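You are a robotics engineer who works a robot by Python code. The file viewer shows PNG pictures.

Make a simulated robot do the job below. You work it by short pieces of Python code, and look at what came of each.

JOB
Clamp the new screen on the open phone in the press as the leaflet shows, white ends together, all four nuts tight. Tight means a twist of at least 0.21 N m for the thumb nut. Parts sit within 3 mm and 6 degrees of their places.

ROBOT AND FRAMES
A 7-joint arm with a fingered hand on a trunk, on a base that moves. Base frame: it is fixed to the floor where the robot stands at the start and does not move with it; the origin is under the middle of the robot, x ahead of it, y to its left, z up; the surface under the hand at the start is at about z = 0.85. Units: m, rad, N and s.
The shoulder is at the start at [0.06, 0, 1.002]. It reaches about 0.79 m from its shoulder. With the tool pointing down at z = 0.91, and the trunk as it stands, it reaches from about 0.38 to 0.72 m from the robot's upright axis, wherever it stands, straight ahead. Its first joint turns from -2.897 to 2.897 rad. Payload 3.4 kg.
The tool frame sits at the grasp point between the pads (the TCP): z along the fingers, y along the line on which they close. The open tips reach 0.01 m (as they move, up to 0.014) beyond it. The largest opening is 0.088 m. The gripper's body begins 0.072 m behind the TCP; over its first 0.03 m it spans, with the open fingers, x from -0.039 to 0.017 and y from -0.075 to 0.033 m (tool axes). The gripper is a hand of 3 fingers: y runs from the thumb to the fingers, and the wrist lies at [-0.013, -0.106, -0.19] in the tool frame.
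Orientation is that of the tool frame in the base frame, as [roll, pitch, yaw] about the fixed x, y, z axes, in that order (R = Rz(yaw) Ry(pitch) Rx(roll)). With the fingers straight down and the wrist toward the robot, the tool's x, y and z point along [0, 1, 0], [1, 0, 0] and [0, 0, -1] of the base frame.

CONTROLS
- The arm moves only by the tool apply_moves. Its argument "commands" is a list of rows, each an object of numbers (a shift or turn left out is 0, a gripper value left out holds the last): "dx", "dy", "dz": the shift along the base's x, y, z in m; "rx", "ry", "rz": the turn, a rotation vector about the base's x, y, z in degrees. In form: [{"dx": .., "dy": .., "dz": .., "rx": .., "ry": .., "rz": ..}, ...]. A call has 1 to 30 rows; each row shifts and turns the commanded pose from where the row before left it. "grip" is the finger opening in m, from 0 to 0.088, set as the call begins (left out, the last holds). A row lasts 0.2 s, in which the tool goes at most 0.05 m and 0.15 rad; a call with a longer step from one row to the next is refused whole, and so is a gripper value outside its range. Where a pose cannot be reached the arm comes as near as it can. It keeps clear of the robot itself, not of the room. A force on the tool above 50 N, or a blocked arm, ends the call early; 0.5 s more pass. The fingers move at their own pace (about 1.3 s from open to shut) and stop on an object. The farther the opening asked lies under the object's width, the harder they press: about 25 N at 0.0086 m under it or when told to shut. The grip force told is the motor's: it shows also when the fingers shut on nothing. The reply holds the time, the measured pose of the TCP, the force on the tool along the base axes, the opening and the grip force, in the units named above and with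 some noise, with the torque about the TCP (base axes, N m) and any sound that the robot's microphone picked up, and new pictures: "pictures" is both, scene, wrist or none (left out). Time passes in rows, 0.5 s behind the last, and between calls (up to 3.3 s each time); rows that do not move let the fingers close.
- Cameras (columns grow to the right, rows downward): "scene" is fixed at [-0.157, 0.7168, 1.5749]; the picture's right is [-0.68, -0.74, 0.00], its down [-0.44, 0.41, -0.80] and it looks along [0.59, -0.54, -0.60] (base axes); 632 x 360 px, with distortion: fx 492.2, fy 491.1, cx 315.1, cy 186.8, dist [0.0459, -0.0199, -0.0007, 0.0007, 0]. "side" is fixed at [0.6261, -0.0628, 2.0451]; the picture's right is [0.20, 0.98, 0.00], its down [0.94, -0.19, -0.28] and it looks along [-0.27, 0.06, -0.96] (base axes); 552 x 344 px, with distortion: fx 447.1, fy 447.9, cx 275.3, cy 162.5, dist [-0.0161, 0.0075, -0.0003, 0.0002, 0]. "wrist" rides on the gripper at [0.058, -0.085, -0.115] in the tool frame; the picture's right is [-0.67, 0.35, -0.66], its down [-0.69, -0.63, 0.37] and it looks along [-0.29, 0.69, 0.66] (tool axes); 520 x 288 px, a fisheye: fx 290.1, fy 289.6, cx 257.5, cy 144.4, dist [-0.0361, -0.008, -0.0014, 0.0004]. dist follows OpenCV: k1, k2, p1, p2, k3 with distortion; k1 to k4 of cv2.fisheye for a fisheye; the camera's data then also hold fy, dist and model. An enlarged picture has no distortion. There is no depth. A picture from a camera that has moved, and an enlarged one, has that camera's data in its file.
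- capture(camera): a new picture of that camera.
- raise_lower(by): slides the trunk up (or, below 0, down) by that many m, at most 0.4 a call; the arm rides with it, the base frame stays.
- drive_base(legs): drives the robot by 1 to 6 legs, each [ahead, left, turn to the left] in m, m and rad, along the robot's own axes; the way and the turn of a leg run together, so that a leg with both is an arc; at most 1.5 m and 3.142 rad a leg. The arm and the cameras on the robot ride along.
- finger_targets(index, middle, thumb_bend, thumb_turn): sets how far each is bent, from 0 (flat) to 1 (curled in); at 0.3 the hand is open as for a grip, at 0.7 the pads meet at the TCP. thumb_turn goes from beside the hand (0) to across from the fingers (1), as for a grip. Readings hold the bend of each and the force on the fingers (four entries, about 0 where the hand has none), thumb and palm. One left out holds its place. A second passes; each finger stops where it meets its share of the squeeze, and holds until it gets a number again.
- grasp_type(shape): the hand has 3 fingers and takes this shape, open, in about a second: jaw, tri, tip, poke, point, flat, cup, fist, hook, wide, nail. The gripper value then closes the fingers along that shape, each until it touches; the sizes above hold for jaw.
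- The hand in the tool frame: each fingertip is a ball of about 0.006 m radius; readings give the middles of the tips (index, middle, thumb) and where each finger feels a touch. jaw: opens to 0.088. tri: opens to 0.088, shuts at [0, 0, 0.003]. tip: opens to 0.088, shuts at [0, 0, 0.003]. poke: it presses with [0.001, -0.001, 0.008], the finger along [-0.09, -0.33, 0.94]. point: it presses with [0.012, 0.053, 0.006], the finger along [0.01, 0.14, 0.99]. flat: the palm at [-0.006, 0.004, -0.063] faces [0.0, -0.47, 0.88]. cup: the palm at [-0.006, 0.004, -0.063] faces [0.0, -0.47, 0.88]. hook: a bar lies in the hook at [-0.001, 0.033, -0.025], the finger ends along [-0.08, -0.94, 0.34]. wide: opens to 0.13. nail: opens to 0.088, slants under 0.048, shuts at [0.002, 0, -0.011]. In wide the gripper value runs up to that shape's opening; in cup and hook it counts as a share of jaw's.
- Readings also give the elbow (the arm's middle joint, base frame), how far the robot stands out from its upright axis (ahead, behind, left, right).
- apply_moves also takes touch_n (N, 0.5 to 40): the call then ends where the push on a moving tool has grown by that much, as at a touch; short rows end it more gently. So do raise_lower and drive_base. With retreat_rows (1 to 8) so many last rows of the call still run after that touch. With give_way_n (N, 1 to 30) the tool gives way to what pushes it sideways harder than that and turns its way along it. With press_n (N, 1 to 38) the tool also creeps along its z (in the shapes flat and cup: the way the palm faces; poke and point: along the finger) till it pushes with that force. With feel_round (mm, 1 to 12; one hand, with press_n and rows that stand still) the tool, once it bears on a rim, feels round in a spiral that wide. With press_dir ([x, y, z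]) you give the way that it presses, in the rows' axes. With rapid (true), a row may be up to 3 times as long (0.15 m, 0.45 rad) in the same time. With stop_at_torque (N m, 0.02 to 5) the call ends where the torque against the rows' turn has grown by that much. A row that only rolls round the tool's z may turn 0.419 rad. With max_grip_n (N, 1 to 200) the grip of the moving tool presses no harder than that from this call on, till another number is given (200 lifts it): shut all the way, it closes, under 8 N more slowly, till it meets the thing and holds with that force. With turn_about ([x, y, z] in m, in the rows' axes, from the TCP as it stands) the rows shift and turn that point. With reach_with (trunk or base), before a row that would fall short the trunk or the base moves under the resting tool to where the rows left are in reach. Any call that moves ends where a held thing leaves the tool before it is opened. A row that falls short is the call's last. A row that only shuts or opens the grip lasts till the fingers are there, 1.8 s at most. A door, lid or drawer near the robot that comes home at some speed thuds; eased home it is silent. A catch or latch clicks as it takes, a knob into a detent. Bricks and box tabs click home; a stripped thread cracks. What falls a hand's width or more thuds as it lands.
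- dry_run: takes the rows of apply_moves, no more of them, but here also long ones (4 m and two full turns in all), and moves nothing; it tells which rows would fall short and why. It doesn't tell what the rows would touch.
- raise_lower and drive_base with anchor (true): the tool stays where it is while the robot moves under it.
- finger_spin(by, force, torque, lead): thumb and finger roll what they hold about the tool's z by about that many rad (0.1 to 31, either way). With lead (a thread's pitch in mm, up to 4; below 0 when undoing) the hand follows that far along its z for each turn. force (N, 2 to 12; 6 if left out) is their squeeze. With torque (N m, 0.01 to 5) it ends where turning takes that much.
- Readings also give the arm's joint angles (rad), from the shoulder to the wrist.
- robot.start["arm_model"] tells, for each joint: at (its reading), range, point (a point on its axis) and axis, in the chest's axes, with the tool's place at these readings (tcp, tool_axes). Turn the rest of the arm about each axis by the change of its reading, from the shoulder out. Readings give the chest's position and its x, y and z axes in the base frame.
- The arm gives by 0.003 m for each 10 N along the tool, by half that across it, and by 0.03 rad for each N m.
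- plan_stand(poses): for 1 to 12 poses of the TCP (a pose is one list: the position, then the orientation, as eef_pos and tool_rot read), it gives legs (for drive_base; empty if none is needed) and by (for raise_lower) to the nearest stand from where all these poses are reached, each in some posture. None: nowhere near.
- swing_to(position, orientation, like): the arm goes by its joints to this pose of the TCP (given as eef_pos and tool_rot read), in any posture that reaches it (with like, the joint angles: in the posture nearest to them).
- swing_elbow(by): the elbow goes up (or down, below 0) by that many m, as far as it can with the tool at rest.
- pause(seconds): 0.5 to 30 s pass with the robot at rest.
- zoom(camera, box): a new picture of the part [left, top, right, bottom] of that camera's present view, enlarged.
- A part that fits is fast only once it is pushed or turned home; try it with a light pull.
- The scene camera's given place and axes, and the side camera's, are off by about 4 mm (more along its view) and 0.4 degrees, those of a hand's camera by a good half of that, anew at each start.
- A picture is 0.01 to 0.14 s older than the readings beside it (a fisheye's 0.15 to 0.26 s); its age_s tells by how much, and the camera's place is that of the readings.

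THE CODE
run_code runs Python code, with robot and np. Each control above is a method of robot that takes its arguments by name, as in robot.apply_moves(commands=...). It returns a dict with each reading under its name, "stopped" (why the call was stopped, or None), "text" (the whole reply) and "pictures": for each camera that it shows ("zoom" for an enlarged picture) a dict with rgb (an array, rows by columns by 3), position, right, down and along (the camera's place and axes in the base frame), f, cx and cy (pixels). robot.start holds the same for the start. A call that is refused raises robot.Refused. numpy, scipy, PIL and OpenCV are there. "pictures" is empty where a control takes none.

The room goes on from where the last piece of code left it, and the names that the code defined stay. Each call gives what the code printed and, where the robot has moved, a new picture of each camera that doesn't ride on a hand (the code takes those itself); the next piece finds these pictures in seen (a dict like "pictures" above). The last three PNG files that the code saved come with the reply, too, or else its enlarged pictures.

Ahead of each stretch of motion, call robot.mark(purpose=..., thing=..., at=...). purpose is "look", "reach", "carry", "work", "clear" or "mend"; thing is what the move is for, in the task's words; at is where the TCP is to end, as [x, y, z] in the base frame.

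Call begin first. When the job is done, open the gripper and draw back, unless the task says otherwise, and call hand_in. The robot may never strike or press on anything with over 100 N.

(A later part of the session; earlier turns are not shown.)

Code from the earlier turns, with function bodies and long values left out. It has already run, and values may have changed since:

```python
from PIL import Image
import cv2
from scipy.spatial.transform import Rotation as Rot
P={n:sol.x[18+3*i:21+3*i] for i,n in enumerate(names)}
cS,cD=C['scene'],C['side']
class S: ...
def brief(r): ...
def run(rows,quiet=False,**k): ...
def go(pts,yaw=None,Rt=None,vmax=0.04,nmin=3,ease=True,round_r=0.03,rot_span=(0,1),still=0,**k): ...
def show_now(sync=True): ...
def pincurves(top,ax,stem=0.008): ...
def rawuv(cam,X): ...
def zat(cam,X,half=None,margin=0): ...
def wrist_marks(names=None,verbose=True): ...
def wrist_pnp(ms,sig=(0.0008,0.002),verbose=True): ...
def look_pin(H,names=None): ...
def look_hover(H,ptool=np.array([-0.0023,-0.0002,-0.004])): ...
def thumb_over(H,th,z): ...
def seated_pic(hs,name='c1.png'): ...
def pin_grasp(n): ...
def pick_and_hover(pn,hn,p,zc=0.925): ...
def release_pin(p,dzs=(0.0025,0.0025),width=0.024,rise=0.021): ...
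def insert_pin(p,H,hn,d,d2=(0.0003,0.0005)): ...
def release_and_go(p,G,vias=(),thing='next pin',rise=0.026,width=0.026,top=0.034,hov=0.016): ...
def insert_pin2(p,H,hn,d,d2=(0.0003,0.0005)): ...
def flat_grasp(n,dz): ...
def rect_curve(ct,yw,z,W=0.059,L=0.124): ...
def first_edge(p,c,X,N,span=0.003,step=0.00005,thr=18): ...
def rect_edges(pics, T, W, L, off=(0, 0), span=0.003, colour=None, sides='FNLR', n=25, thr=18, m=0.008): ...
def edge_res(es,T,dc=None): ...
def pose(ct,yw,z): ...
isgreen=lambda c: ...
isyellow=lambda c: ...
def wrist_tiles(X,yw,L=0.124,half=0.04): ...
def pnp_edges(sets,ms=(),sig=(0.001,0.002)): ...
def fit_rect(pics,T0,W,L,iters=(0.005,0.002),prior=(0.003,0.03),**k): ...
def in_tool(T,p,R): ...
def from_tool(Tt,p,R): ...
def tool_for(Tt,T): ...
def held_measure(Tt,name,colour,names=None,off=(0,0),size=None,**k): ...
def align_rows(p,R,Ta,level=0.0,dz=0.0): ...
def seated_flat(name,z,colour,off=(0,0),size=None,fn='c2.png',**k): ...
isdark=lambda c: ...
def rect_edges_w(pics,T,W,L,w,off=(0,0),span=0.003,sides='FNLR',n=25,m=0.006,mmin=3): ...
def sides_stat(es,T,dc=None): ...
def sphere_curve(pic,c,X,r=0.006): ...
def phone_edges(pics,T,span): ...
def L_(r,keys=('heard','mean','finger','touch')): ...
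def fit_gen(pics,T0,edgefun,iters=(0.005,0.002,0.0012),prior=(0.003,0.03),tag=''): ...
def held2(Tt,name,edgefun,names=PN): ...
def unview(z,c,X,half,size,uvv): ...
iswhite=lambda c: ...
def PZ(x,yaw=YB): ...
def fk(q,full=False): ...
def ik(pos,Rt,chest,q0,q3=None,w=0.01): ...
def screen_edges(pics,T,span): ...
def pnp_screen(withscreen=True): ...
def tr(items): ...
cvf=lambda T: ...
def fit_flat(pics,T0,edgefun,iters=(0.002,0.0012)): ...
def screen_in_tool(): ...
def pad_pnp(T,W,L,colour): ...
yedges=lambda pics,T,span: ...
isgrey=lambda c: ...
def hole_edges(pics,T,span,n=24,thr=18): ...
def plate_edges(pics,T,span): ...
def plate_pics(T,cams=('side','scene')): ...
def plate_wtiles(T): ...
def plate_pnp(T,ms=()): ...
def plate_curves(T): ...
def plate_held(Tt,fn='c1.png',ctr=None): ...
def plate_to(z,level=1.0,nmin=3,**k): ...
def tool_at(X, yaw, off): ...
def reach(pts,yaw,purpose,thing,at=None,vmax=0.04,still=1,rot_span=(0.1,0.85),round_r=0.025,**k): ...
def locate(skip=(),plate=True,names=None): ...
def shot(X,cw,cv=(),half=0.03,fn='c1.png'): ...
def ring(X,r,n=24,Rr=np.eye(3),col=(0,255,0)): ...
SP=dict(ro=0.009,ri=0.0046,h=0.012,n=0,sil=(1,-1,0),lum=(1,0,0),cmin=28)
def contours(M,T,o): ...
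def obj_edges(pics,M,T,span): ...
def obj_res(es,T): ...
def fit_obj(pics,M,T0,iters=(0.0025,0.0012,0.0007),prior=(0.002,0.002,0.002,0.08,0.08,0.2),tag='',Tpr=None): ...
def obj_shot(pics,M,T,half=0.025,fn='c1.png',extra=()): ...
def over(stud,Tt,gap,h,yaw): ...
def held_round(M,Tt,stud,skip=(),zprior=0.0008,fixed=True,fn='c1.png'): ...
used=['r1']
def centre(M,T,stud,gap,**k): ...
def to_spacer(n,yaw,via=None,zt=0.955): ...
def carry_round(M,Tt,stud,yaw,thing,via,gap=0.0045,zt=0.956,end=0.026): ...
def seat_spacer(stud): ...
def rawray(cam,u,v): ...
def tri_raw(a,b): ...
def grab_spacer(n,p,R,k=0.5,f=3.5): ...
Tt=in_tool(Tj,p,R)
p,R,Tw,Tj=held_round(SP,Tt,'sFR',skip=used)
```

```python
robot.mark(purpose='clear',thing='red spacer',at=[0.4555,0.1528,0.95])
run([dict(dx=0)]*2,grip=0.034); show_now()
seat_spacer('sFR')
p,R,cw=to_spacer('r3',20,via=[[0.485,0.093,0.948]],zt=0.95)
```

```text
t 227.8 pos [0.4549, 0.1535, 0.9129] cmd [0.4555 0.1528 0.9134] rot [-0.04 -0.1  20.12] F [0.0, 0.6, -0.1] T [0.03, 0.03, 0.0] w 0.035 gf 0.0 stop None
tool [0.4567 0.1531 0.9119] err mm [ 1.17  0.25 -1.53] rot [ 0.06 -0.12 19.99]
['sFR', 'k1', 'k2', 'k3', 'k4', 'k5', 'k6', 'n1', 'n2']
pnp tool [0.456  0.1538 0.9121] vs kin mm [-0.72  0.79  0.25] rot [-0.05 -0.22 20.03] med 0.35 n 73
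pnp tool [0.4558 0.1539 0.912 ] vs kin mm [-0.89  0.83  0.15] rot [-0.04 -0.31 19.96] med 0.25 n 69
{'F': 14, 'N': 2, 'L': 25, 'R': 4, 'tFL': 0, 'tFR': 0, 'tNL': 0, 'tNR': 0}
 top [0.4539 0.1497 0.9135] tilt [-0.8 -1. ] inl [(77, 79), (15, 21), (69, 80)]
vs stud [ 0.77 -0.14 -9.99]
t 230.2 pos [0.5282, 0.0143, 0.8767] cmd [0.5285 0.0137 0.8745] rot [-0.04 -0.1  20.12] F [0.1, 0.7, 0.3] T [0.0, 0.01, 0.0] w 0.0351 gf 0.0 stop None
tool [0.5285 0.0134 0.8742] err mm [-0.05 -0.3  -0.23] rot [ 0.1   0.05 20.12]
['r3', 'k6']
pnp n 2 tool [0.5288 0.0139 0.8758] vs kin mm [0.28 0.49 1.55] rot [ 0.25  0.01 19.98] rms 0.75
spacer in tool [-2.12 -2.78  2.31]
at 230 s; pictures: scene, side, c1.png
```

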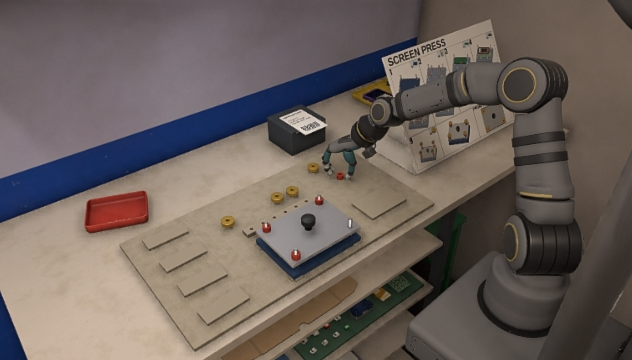

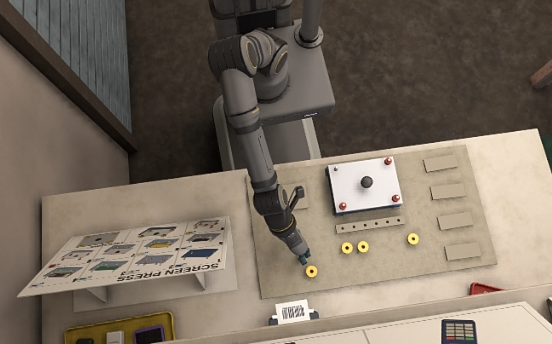

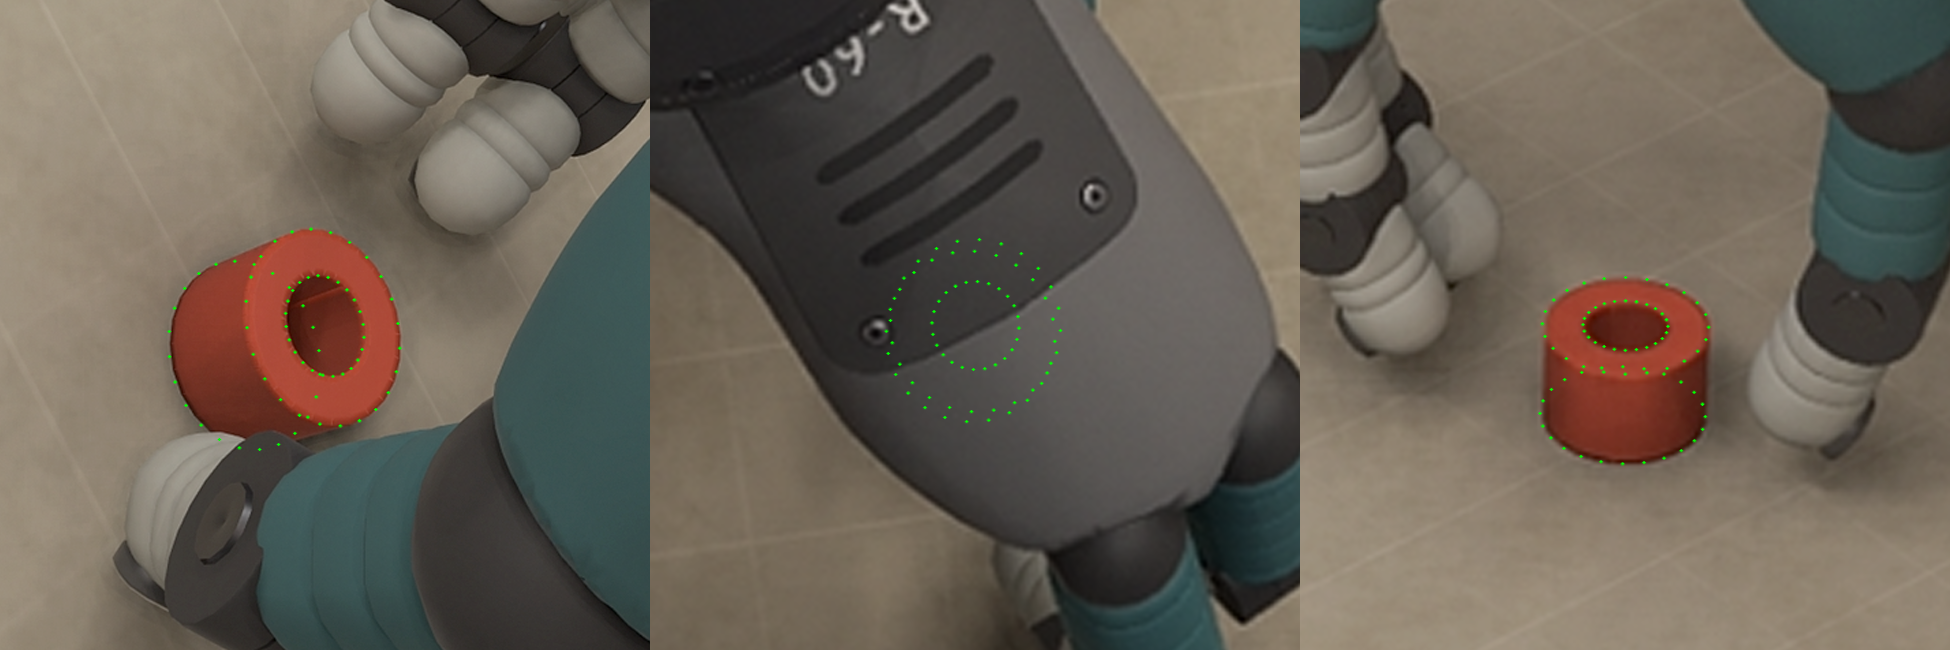

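```python
Tt=grab_spacer('r3',p,R); used.append('r3')
if S.last['grip_width']>0.005 and abs(Tt[1][2])<0.004:
    Tt=(Tt[0],Tt[1]+0.7*np.array([-0.0007,0.001,0.0013]))
    p,R,Tw,Tj=carry_round(SP,Tt,'sNR',20,'red spacer',[[0.46,0.065,0.953]],zt=0.953)
```

```text
t 231.7 pos [0.5278, 0.0135, 0.8726] cmd [0.5284 0.0136 0.8707] rot [-0.04 -0.1  20.12] F [-0.3, -0.5, 0.2] T [0.02, 0.0, -0.02] w 0.0083 gf 3.7 stop None
['mean force: [0.01, 0.06, 0.29]', 'finger forces: [0.3, 0.4, 0.0, 0.1, 0.6, 0.0]', 'fingertips: [[0.0052, 0.0048, 0.0035], [-0.0089, 0.012, 0.0033], [0.0002, -0.0152, 0.0028]]', 'touch: [[-0.0007, 0.0029, 0.0041], [-0.0069, 0.0064, 0.003], [-0.0025, -0.0087, 0.0029]]']
tool [0.5275 0.0131 0.8732] err mm [-0.88 -0.44  2.49] rot [ 0.04 -0.11 20.13]
wrist top [0.5247 0.0077 0.8759] tilt [-0.3 -0.5] inl [(43, 43)]
in tool [-4.1219 -4.5663 -2.7094]
t 234.8 pos [0.353, 0.1628, 0.94] cmd [0.3554 0.1618 0.9382] rot [-0.1  -0.11 20.12] F [0.3, 1.0, -0.1] T [0.01, 0.01, -0.02] w 0.0068 gf 3.0 stop None
tool [0.353  0.163  0.9401] err mm [-2.4   1.22  1.88] rot [ 0.03 -0.11 20.07]
['mean force: [-0.22, -0.14, -0.07]', 'finger forces: [0.1, 2.5, 0.0, 0.1, 2.5, 0.0]', 'fingertips: [[0.0053, 0.0034, 0.003], [-0.0092, 0.0111, 0.0042], [-0.0004, -0.0117, 0.002]]', 'touch: [-, [-0.0078, 0.0076, 0.0027], [-0.0011, -0.008, 0.0027]]']
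['sFL', 'sNL', 'n1', 'n2']
pnp tool [0.3536 0.1628 0.9397] vs kin mm [ 0.61 -0.26 -0.38] rot [ 0.08 -0.12 20.03] med 0.19 n 89
pnp tool [0.3536 0.1628 0.9397] vs kin mm [ 0.6  -0.26 -0.32] rot [ 0.07 -0.1  20.03] med 0.16 n 88
{'F': 9, 'N': 18, 'L': 22, 'R': 5, 'tFL': 0, 'tFR': 0, 'tNL': 0, 'tNR': 20}
wrist top [0.3521 0.1556 0.9417] tilt [-1.2  0.9] inl [(18, 23)]
joint top [0.3521 0.1555 0.9409] tilt [-1.9  1.9] inl [(7, 22), (51, 63), (41, 48)]
bottom vs stud top mm [-1.5  -0.79  6.26] in tool [-6.17 -3.91 -2.  ]
bottom vs stud top mm [-1.64 -1.05  5.47] in tool [-6.31 -3.89 -1.2 ]
at 235 s; pictures: scene, side, c1.png
```

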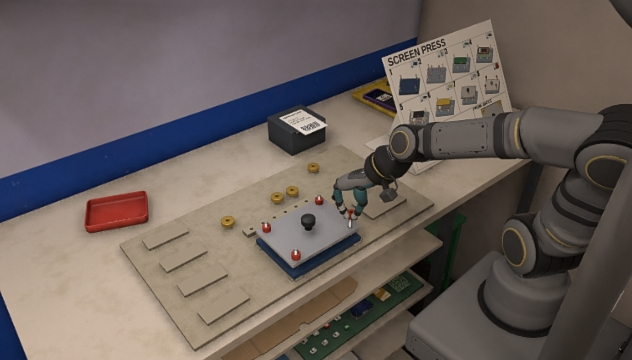

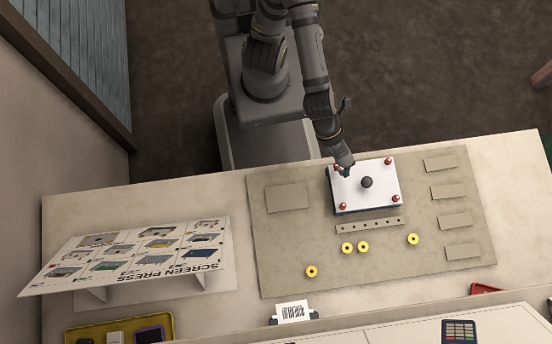

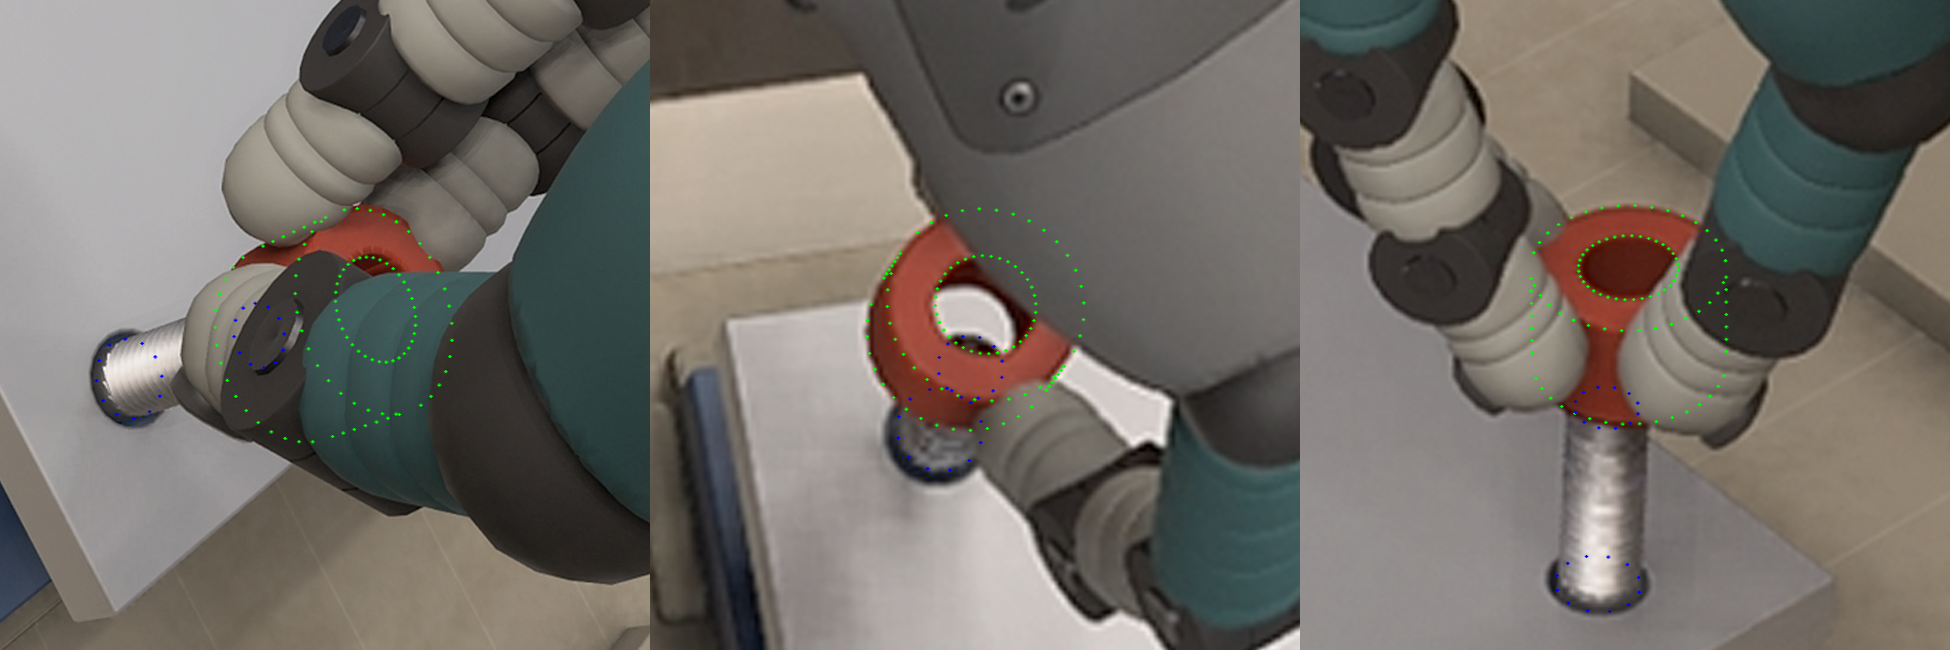

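```python
Tt=in_tool(Tj,p,R)
run([dict(dx=0.0007,dy=0.0004,dz=-0.0018)]*2+[dict(dx=0)]); L_(S.last); show_now(False)
p,R,Tw,Tj=held_round(SP,Tt,'sNR',skip=used)
```

```text
t 235.6 pos [0.3545, 0.1625, 0.9369] cmd [0.3568 0.1626 0.9346] rot [-0.04 -0.1  20.12] F [0.3, 0.3, -0.5] T [-0.02, 0.0, -0.02] w 0.0068 gf 3.0 stop None
['finger forces: [0.3, 2.6, 0.0, 0.0, 2.6, 0.1]', 'fingertips: [[0.0053, 0.0034, 0.003], [-0.0092, 0.0111, 0.0042], [-0.0004, -0.0117, 0.002]]', 'touch: [-, [-0.0086, 0.0073, 0.0028], [-0.001, -0.0081, 0.0029]]']
tool [0.3561 0.1626 0.9362] err mm [-0.7  -0.    1.66] rot [ 0.16 -0.15 19.97]
['sFL', 'sNL', 'n1', 'n2']
pnp tool [0.3548 0.163  0.9366] vs kin mm [-1.3   0.43  0.41] rot [ 0.09 -0.08 20.08] med 0.17 n 92
pnp tool [0.3548 0.163  0.9366] vs kin mm [-1.32  0.42  0.41] rot [ 0.1  -0.07 20.08] med 0.15 n 89
{'F': 9, 'N': 19, 'L': 22, 'R': 5, 'tFL': 0, 'tFR': 0, 'tNL': 0, 'tNR': 20}
wrist top [0.3537 0.1558 0.938 ] tilt [-3.1 -1.5] inl [(11, 13)]
joint top [0.3539 0.1556 0.9378] tilt [-1.6  2. ] inl [(9, 22), (55, 64), (42, 48)]
bottom vs stud top mm [ 0.7  -0.99  2.59] in tool [-6.41 -3.47 -1.42]
bottom vs stud top mm [ 0.12 -0.89  2.35] in tool [-6.67 -3.39 -1.18]
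at 236 s; pictures: scene, side, c1.png
```

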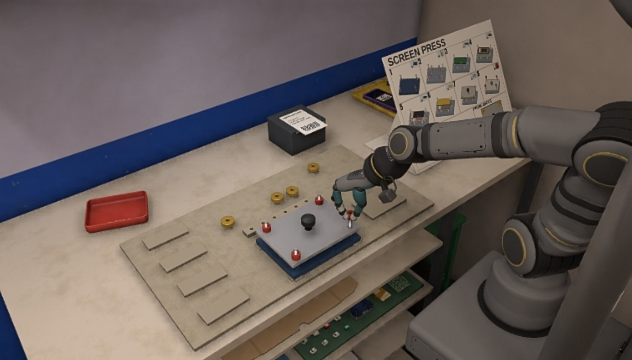

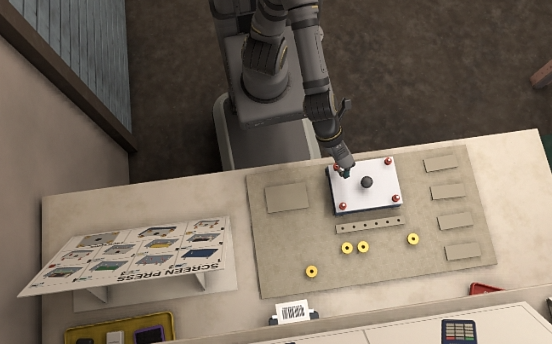

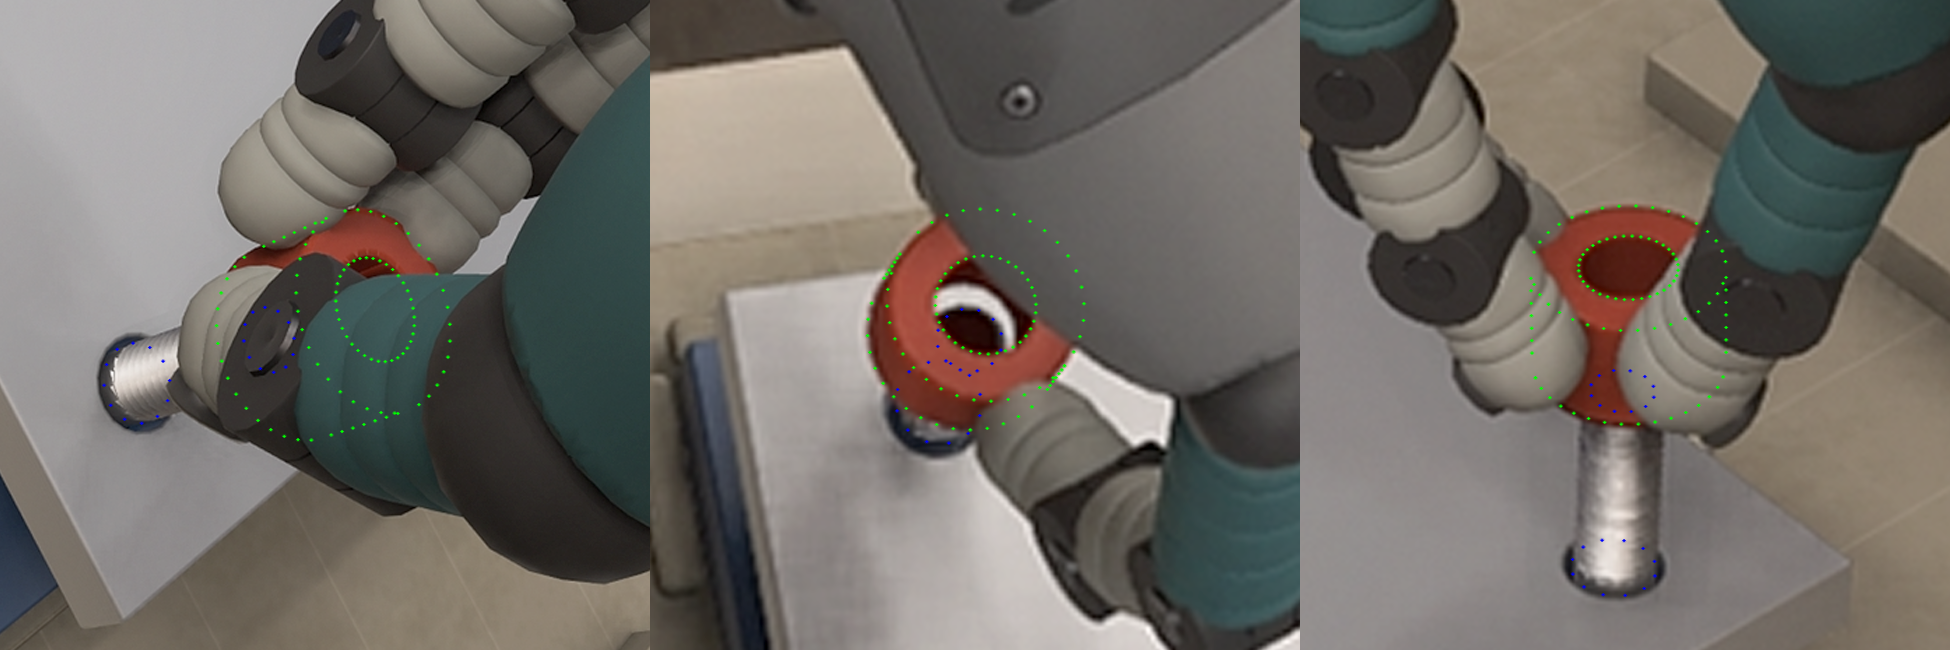

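```python
Tt=in_tool(Tj,p,R)
run([dict(dy=0.0007,dz=-0.001),dict(dz=-0.003),dict(dz=-0.004)],touch_n=3); L_(S.last); show_now(S.last['stopped'] is not None)
p,R,Tw,Tj=held_round(SP,Tt,'sNR',skip=used)
B=Tj[1]-Tj[0][:,2]*0.012-P['sNR']
if B[2]<-0.004 and np.linalg.norm(B[:2])<0.0012:
    dz=-0.0212-B[2]
    run([dict(dz=dz*f) for f in(0.27,0.27,0.24,0.15,0.07)]+[dict(dx=0)],touch_n=3); L_(S.last); show_now(S.last['stopped'] is not None)
    p,R,Tw,Tj=held_round(SP,Tt,'sNR',skip=used)
```

```text
t 236.6 pos [0.3552, 0.1634, 0.9287] cmd [0.3568 0.1633 0.9266] rot [-0.04 -0.1  20.12] F [0.8, -0.4, 0.4] T [0.0, -0.02, -0.02] w 0.0068 gf 2.5 stop None
['finger forces: [0.2, 2.5, 0.0, 0.0, 2.6, 0.1]', 'fingertips: [[0.0053, 0.0034, 0.003], [-0.0092, 0.0111, 0.0042], [-0.0004, -0.0117, 0.002]]', 'touch: [-, [-0.0081, 0.0069, 0.0033], [-0.0009, -0.008, 0.0032]]']
tool [0.3555 0.1638 0.9288] err mm [-1.28  0.5   2.2 ] rot [ 0.08 -0.08 20.06]
['sFL', 'sNL', 'n1']
pnp tool [0.3555 0.1641 0.9293] vs kin mm [-0.03  0.34  0.52] rot [ 0.16 -0.06 20.11] med 0.2 n 83
pnp tool [0.3555 0.1642 0.9293] vs kin mm [0.   0.38 0.53] rot [ 0.14 -0.06 20.11] med 0.16 n 83
{'F': 10, 'N': 19, 'L': 22, 'R': 4, 'tFL': 0, 'tFR': 0, 'tNL': 0, 'tNR': 16}
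wrist top [0.3547 0.1569 0.9306] tilt [-0.8  0.8] inl [(19, 21)]
joint top [0.3544 0.1568 0.9298] tilt [-2.7  1.7] inl [(3, 16), (51, 61), (41, 47)]
bottom vs stud top mm [ 1.2   0.57 -4.87] in tool [-6.57 -3.27 -1.33]
bottom vs stud top mm [ 0.75  0.1  -5.65] in tool [-6.54 -3.55 -0.53]
t 238.0 pos [0.3546, 0.1647, 0.9125] cmd [0.3568 0.1633 0.911 ] rot [-0.04 -0.1  20.12] F [-0.4, 0.2, -0.6] T [-0.04, -0.01, 0.0] w 0.0068 gf 3.1 stop None
['finger forces: [0.1, 2.5, 0.1, 0.1, 2.8, 0.1]', 'fingertips: [[0.0053, 0.0034, 0.003], [-0.0092, 0.0111, 0.0042], [-0.0004, -0.0117, 0.002]]', 'touch: [-, [-0.0081, 0.0057, 0.0039], [-0.0016, -0.009, 0.0023]]']
tool [0.3558 0.164  0.9128] err mm [-1.04  0.69  1.79] rot [ 0.09 -0.17 19.98]
['sFL', 'n1']
pnp tool [0.3556 0.164  0.9125] vs kin mm [-0.15  0.05 -0.35] rot [ 0.09 -0.15 20.01] med 0.29 n 64
pnp tool [0.3555 0.1639 0.9126] vs kin mm [-0.27 -0.1  -0.23] rot [ 0.13 -0.1  20.03] med 0.24 n 68
{'F': 10, 'N': 20, 'L': 22, 'R': 2, 'tFL': 0, 'tFR': 0, 'tNL': 0, 'tNR': 4}
wrist top [0.3548 0.1562 0.9139] tilt [-6.2  0.5] inl [(13, 16)]
joint top [0.3543 0.1564 0.9136] tilt [-1.3  0.9] inl [(10, 17), (37, 51), (24, 30)]
bottom vs stud top mm [  1.36  -1.25 -21.45] in tool [-7.   -3.27 -1.39]
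bottom vs stud top mm [  0.73  -0.03 -21.83] in tool [-6.62 -3.74 -1.07]
at 238 s; pictures: scene, side, c1.png
```

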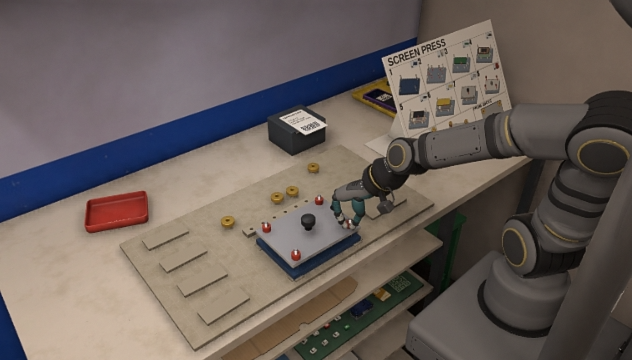

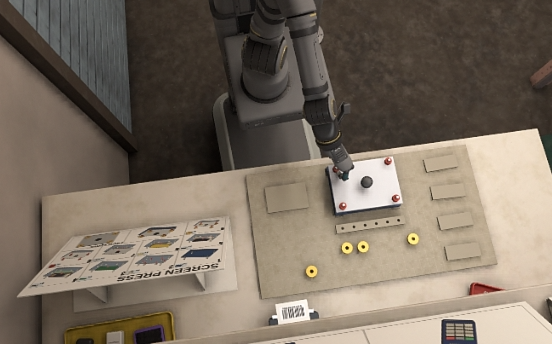

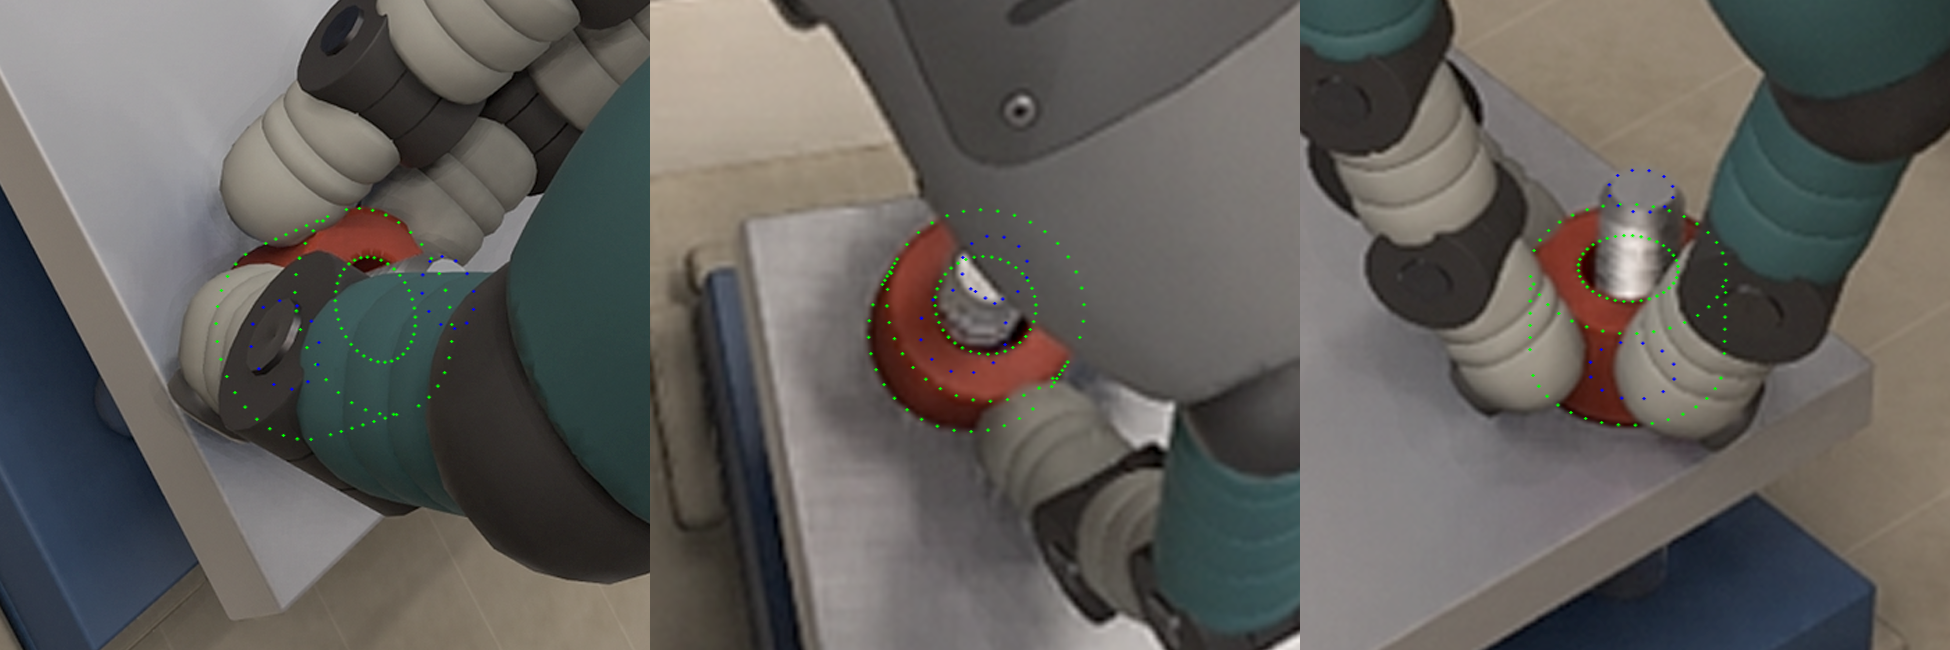

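```python
NU=dict(ro=0.0148,ri=0.0045,h=0.009,hb=0.014,n=12,sil=(0.6,0.4,-1),lum=(0.5,0.5,0),cmin=42)
TN={}
for n in ['n1','n2','n3','n4']:
    pics=[(zat('side',P[n]),cD),(zat('scene',P[n]),cS)]
    best=None
    for a in(0,10,20):
        es=obj_edges(pics[:1],NU,pose(P[n],np.radians(a),P[n][2]),0.001); rr=obj_res(es,pose(P[n],np.radians(a),P[n][2]))
        sc=np.std([x for x,e in zip(rr,es) if e[5]!='in'])
        if best is None or sc<best[0]: best=(sc,a)
    T=fit_obj(pics,NU,pose(P[n],np.radians(best[1]),P[n][2]),iters=(0.001,0.0008,0.0006),prior=(0.002,0.002,0.001,0.01,0.01,0.3),tag=n); TN[n]=T
    es=obj_edges(pics,NU,T,0.001); rr=obj_res(es,T)
    print(' yaw',round(np.degrees(np.arctan2(T[0][1,0],T[0][0,0])),1),{(k,i):round(1000*np.median([x for x,e in zip(rr,es) if e[5]==k and e[0] is pics[i][0] and (e[3][2]<-0.005)==lo] or [0]),2) for k,i,lo in(('in',0,False),('sil',0,False),('rim',0,False),('rim',1,False))},'bottom',round(1000*np.median([x for x,e in zip(rr,es) if e[0] is pics[1][0] and e[3][2]<-0.005] or [0]),2))
    if n=='n2': obj_shot(pics,NU,T,fn='c2.png')
robot.mark(purpose='clear',thing='red spacer',at=[0.3568,0.1633,0.953])
run([dict(dx=0)]*2,grip=0.034); show_now()
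seat_spacer('sNR')
go(S.p+[0,0,0.042],vmax=0.03)
robot.mark(purpose='reach',thing='thumb nut',at=[0.5576,0.14,0.8735])
r=robot.grasp_type(shape='tip'); print(r['text']); show_now()
Image.fromarray(cv2.resize(S.w['rgb'],None,fx=2.5,fy=2.5,interpolation=cv2.INTER_CUBIC)).save('c3.png')
```

```text
n1 top [0.5697 0.3147 0.8754] tilt [0.2 0.9] inl [(47, 59), (58, 75)]
 yaw 12.2 {('in', 0): np.float64(-0.05), ('sil', 0): np.float64(-0.5), ('rim', 0): np.float64(-0.75), ('rim', 1): np.float64(-0.15)} bottom -0.4
n2 top [0.563  0.1817 0.8755] tilt [0.1 0.7] inl [(38, 52), (62, 79)]
 yaw 13.3 {('in', 0): np.float64(-0.05), ('sil', 0): np.float64(-0.5), ('rim', 0): np.float64(-0.65), ('rim', 1): np.float64(-0.05)} bottom -0.43
n3 top [0.5575 0.1401 0.8754] tilt [0.3 0.9] inl [(42, 54), (57, 76)]
 yaw 4.1 {('in', 0): np.float64(-0.05), ('sil', 0): np.float64(-0.4), ('rim', 0): np.float64(-0.7), ('rim', 1): np.float64(-0.25)} bottom -0.38
n4 top [0.5965 0.0373 0.8752] tilt [0.2 0.3] inl [(39, 50), (53, 81)]
 yaw 20.2 {('in', 0): np.float64(-0.08), ('sil', 0): np.float64(-0.45), ('rim', 0): np.float64(-0.6), ('rim', 1): np.float64(0.1)} bottom -0.4
t 239.8 pos [0.3546, 0.1647, 0.9124] cmd [0.3568 0.1633 0.911 ] rot [-0.04 -0.1  20.12] F [0.0, 0.2, -0.4] T [0.02, 0.03, 0.01] w 0.0324 gf 0.2 stop None
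tool [0.3558 0.1641 0.9127] err mm [-1.03  0.79  1.7 ] rot [ 0.07 -0.16 20.01]
['sNR', 'n1']
pnp tool [0.3557 0.1641 0.9115] vs kin mm [-0.06  0.05 -1.25] rot [ 0.04 -0.13 20.02] med 0.21 n 62
pnp tool [0.3557 0.1642 0.9114] vs kin mm [-0.04  0.08 -1.3 ] rot [ 0.07 -0.12 20.02] med 0.21 n 60
{'F': 9, 'N': 19, 'L': 22, 'R': 0, 'tFL': 0, 'tFR': 0, 'tNL': 0, 'tNR': 0}
 top [0.3539 0.1566 0.9133] tilt [-0.5 -1.5] inl [(54, 58), (34, 60), (68, 82)]
vs stud [  0.53   0.41 -10.13]
t 240.9 pos [0.3544, 0.164, 0.9537] cmd [0.3558 0.1641 0.9547] rot [-0.04 -0.1  20.12] F [-0.1, -0.3, -0.2] T [0.0, -0.02, 0.01] w 0.0324 gf 0.0 stop None
time_s: 241.8
eef_pos: [0.3545, 0.164, 0.9535]
tool_rot: [3.14, 0.001, 1.922]
wrist_force: [0.7, -0.3, 0.2]
wrist_torque: [-0.01, 0.01, 0.0]
grip_width: 0.0832
grasp_force: 0.0
shape: tip
bend: [0.31, 0.92, 0.33, 0.97]
finger forces: [0.0, 0.0, 0.0, 0.1, 0.1, 0.0]
fingertips: [[0.0014, 0.0502, 0.0019], [-0.0077, -0.0026, -0.0374], [0.0007, -0.0499, 0.001]]
joint angles: [0.518, -0.461, 0.744, 2.372, 0.714, 0.553, -0.586]
elbow: [-0.0361, 0.0945, 1.2421]
trunk travel left (down, up): [-0.472, 0.118]
robot x, y, heading: [-0.0248, 0.0292, 0.006]
stands out: [0.435, 0.255, 0.272, 0.272]
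chest position: [-0.0266, 0.0288, 0.998]
chest axes: [[1.0, 0.0, 0.0007], [0.0, 1.0, -0.0008], [-0.0007, 0.0008, 1.0]]
tool [0.3548 0.1634 0.9533] err mm [-0.97 -0.67 -1.37] rot [ 0.07 -0.12 20.03]
at 242 s; pictures: scene, side, c2.png, c1.png, c3.png
```

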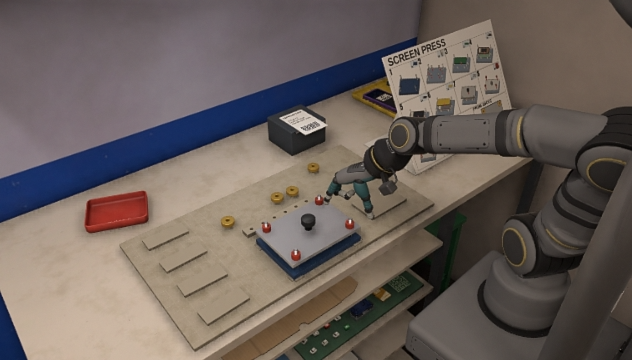

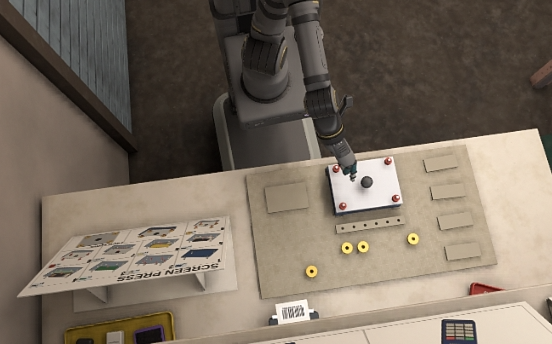

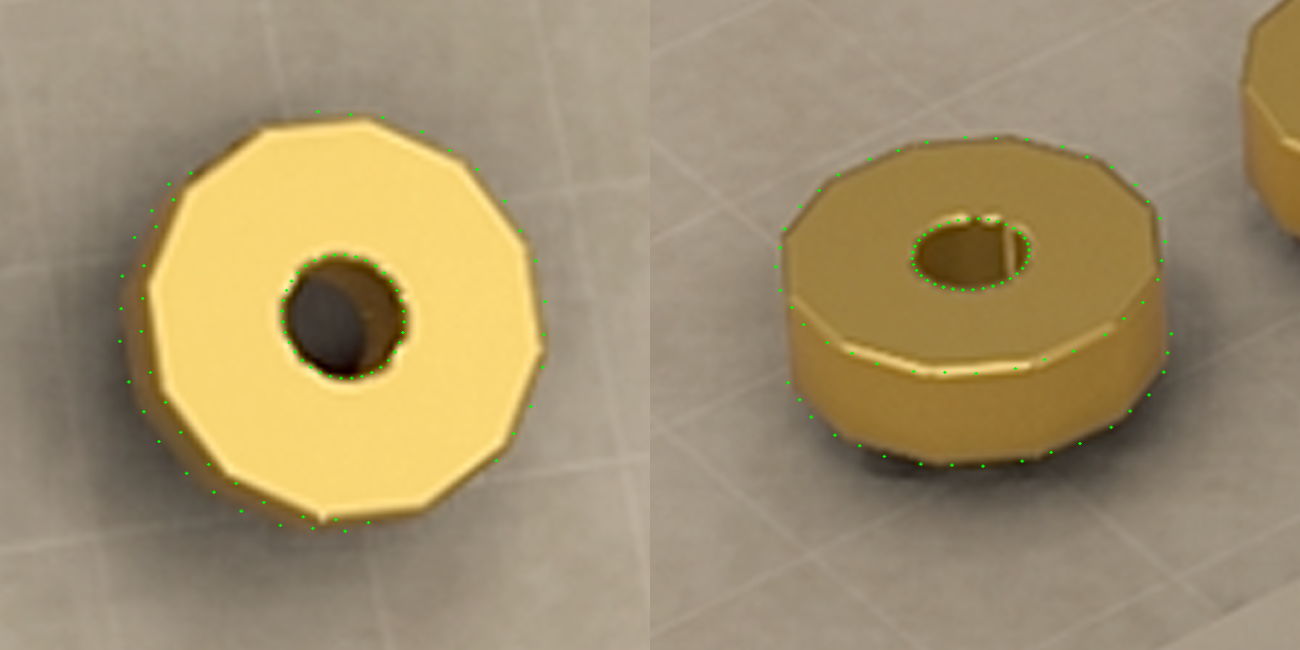

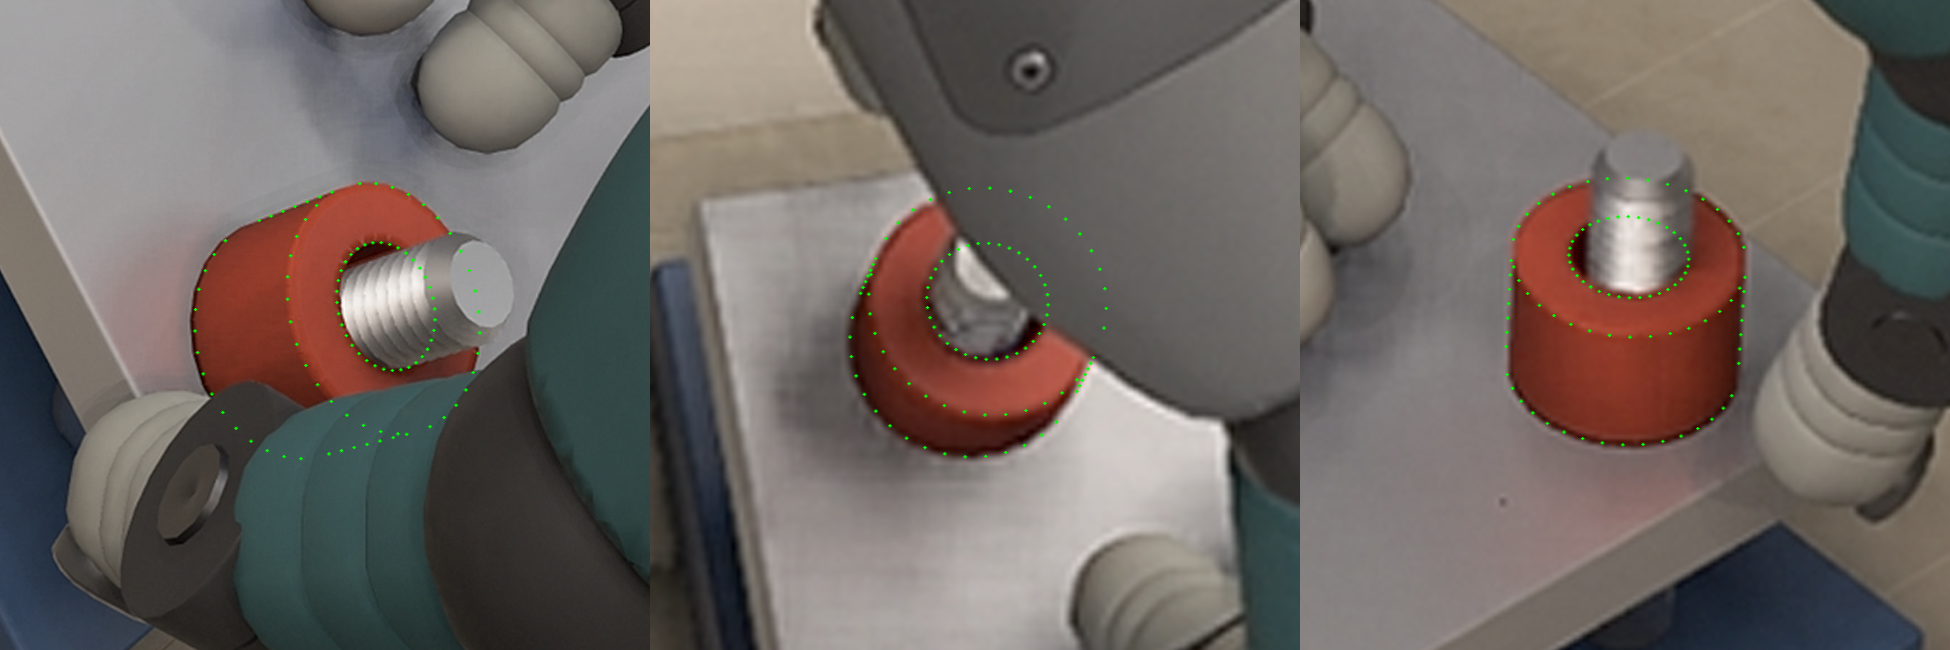

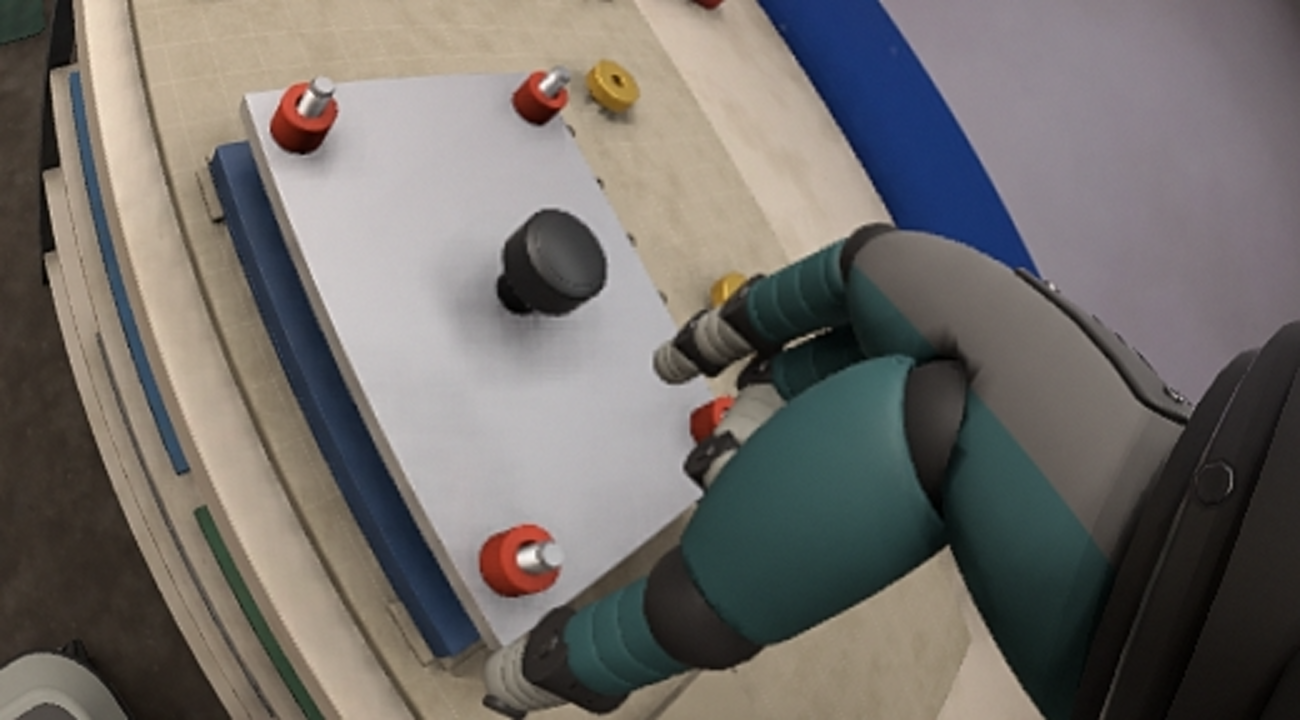

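```python
NU.update(ro=0.0144,h=0.0089)
for n in TN:
    P[n]=np.array([TN[n][1][0],TN[n][1][1],0.8754])
ON=np.array([0.0,-0.002,-0.003])
def to_nut(n,yaw,via,zt=0.955,opening=0.042):
    tg=tool_at(P[n],yaw,ON+[0,0,0.003])
    pts=([[S.p[0],S.p[1],zt]] if S.p[2]<zt-0.004 else [])+via+[[tg[0],tg[1],0.915],tg]
    reach(pts,yaw,'reach','thumb nut',grip=opening)
    return nut_rel(n)
def nut_rel(n):
    p,R,cw=locate(skip=used,plate=False)
    print('nut in tool',(R.T@(P[n]-p)*1000).round(2))
    pics=[(zat('wrist',P[n],half=0.035),cw),(zat('side',P[n]),cD),(zat('scene',P[n]),cS)]
    T=(Rot.from_euler('z',np.arctan2(TN[n][0][1,0],TN[n][0][0,0])).as_matrix(),P[n])
    Tw=fit_obj(pics[:1],NU,T,prior=(0.002,0.002,0.002,0.05,0.05,0.1),tag='wrist'); print('wrist-only in tool',(in_tool(Tw,p,R)[1]*1000).round(2))
    obj_shot(pics,NU,T,half=0.035)
    return p,R,cw
p,R,cw=to_nut('n4',20,[[0.47,0.10,0.953]]); L_(S.last)
```

```text
t 244.9 pos [0.5998, 0.0375, 0.8769] cmd [0.5984 0.038  0.8754] rot [-0.18  0.   20.07] F [0.4, 0.7, -0.4] T [-0.02, 0.01, -0.01] w 0.0421 gf 0.0 stop None
tool [0.6012 0.0367 0.8779] err mm [ 2.77 -1.34  2.53] rot [-0.13  0.04 20.01]
['n3', 'n4']
pnp n 2 tool [0.6004 0.0378 0.8757] vs kin mm [-0.77  1.15 -2.27] rot [-0.19  0.05 20.11] rms 0.82
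nut in tool [ 0.87 -3.81  0.26]
wrist top [0.597  0.0373 0.8748] tilt [-0.4 -1.2] inl [(57, 83)]
wrist-only in tool [ 0.76 -3.36  0.88]
['finger forces: [0.0, 0.0, 0.0, 0.0, 0.0, 0.1]', 'fingertips: [[-0.0001, 0.0269, 0.0042], [-0.0074, -0.0026, -0.0394], [0.0002, -0.0277, 0.0033]]']
at 245 s; pictures: scene, side, c1.png
```

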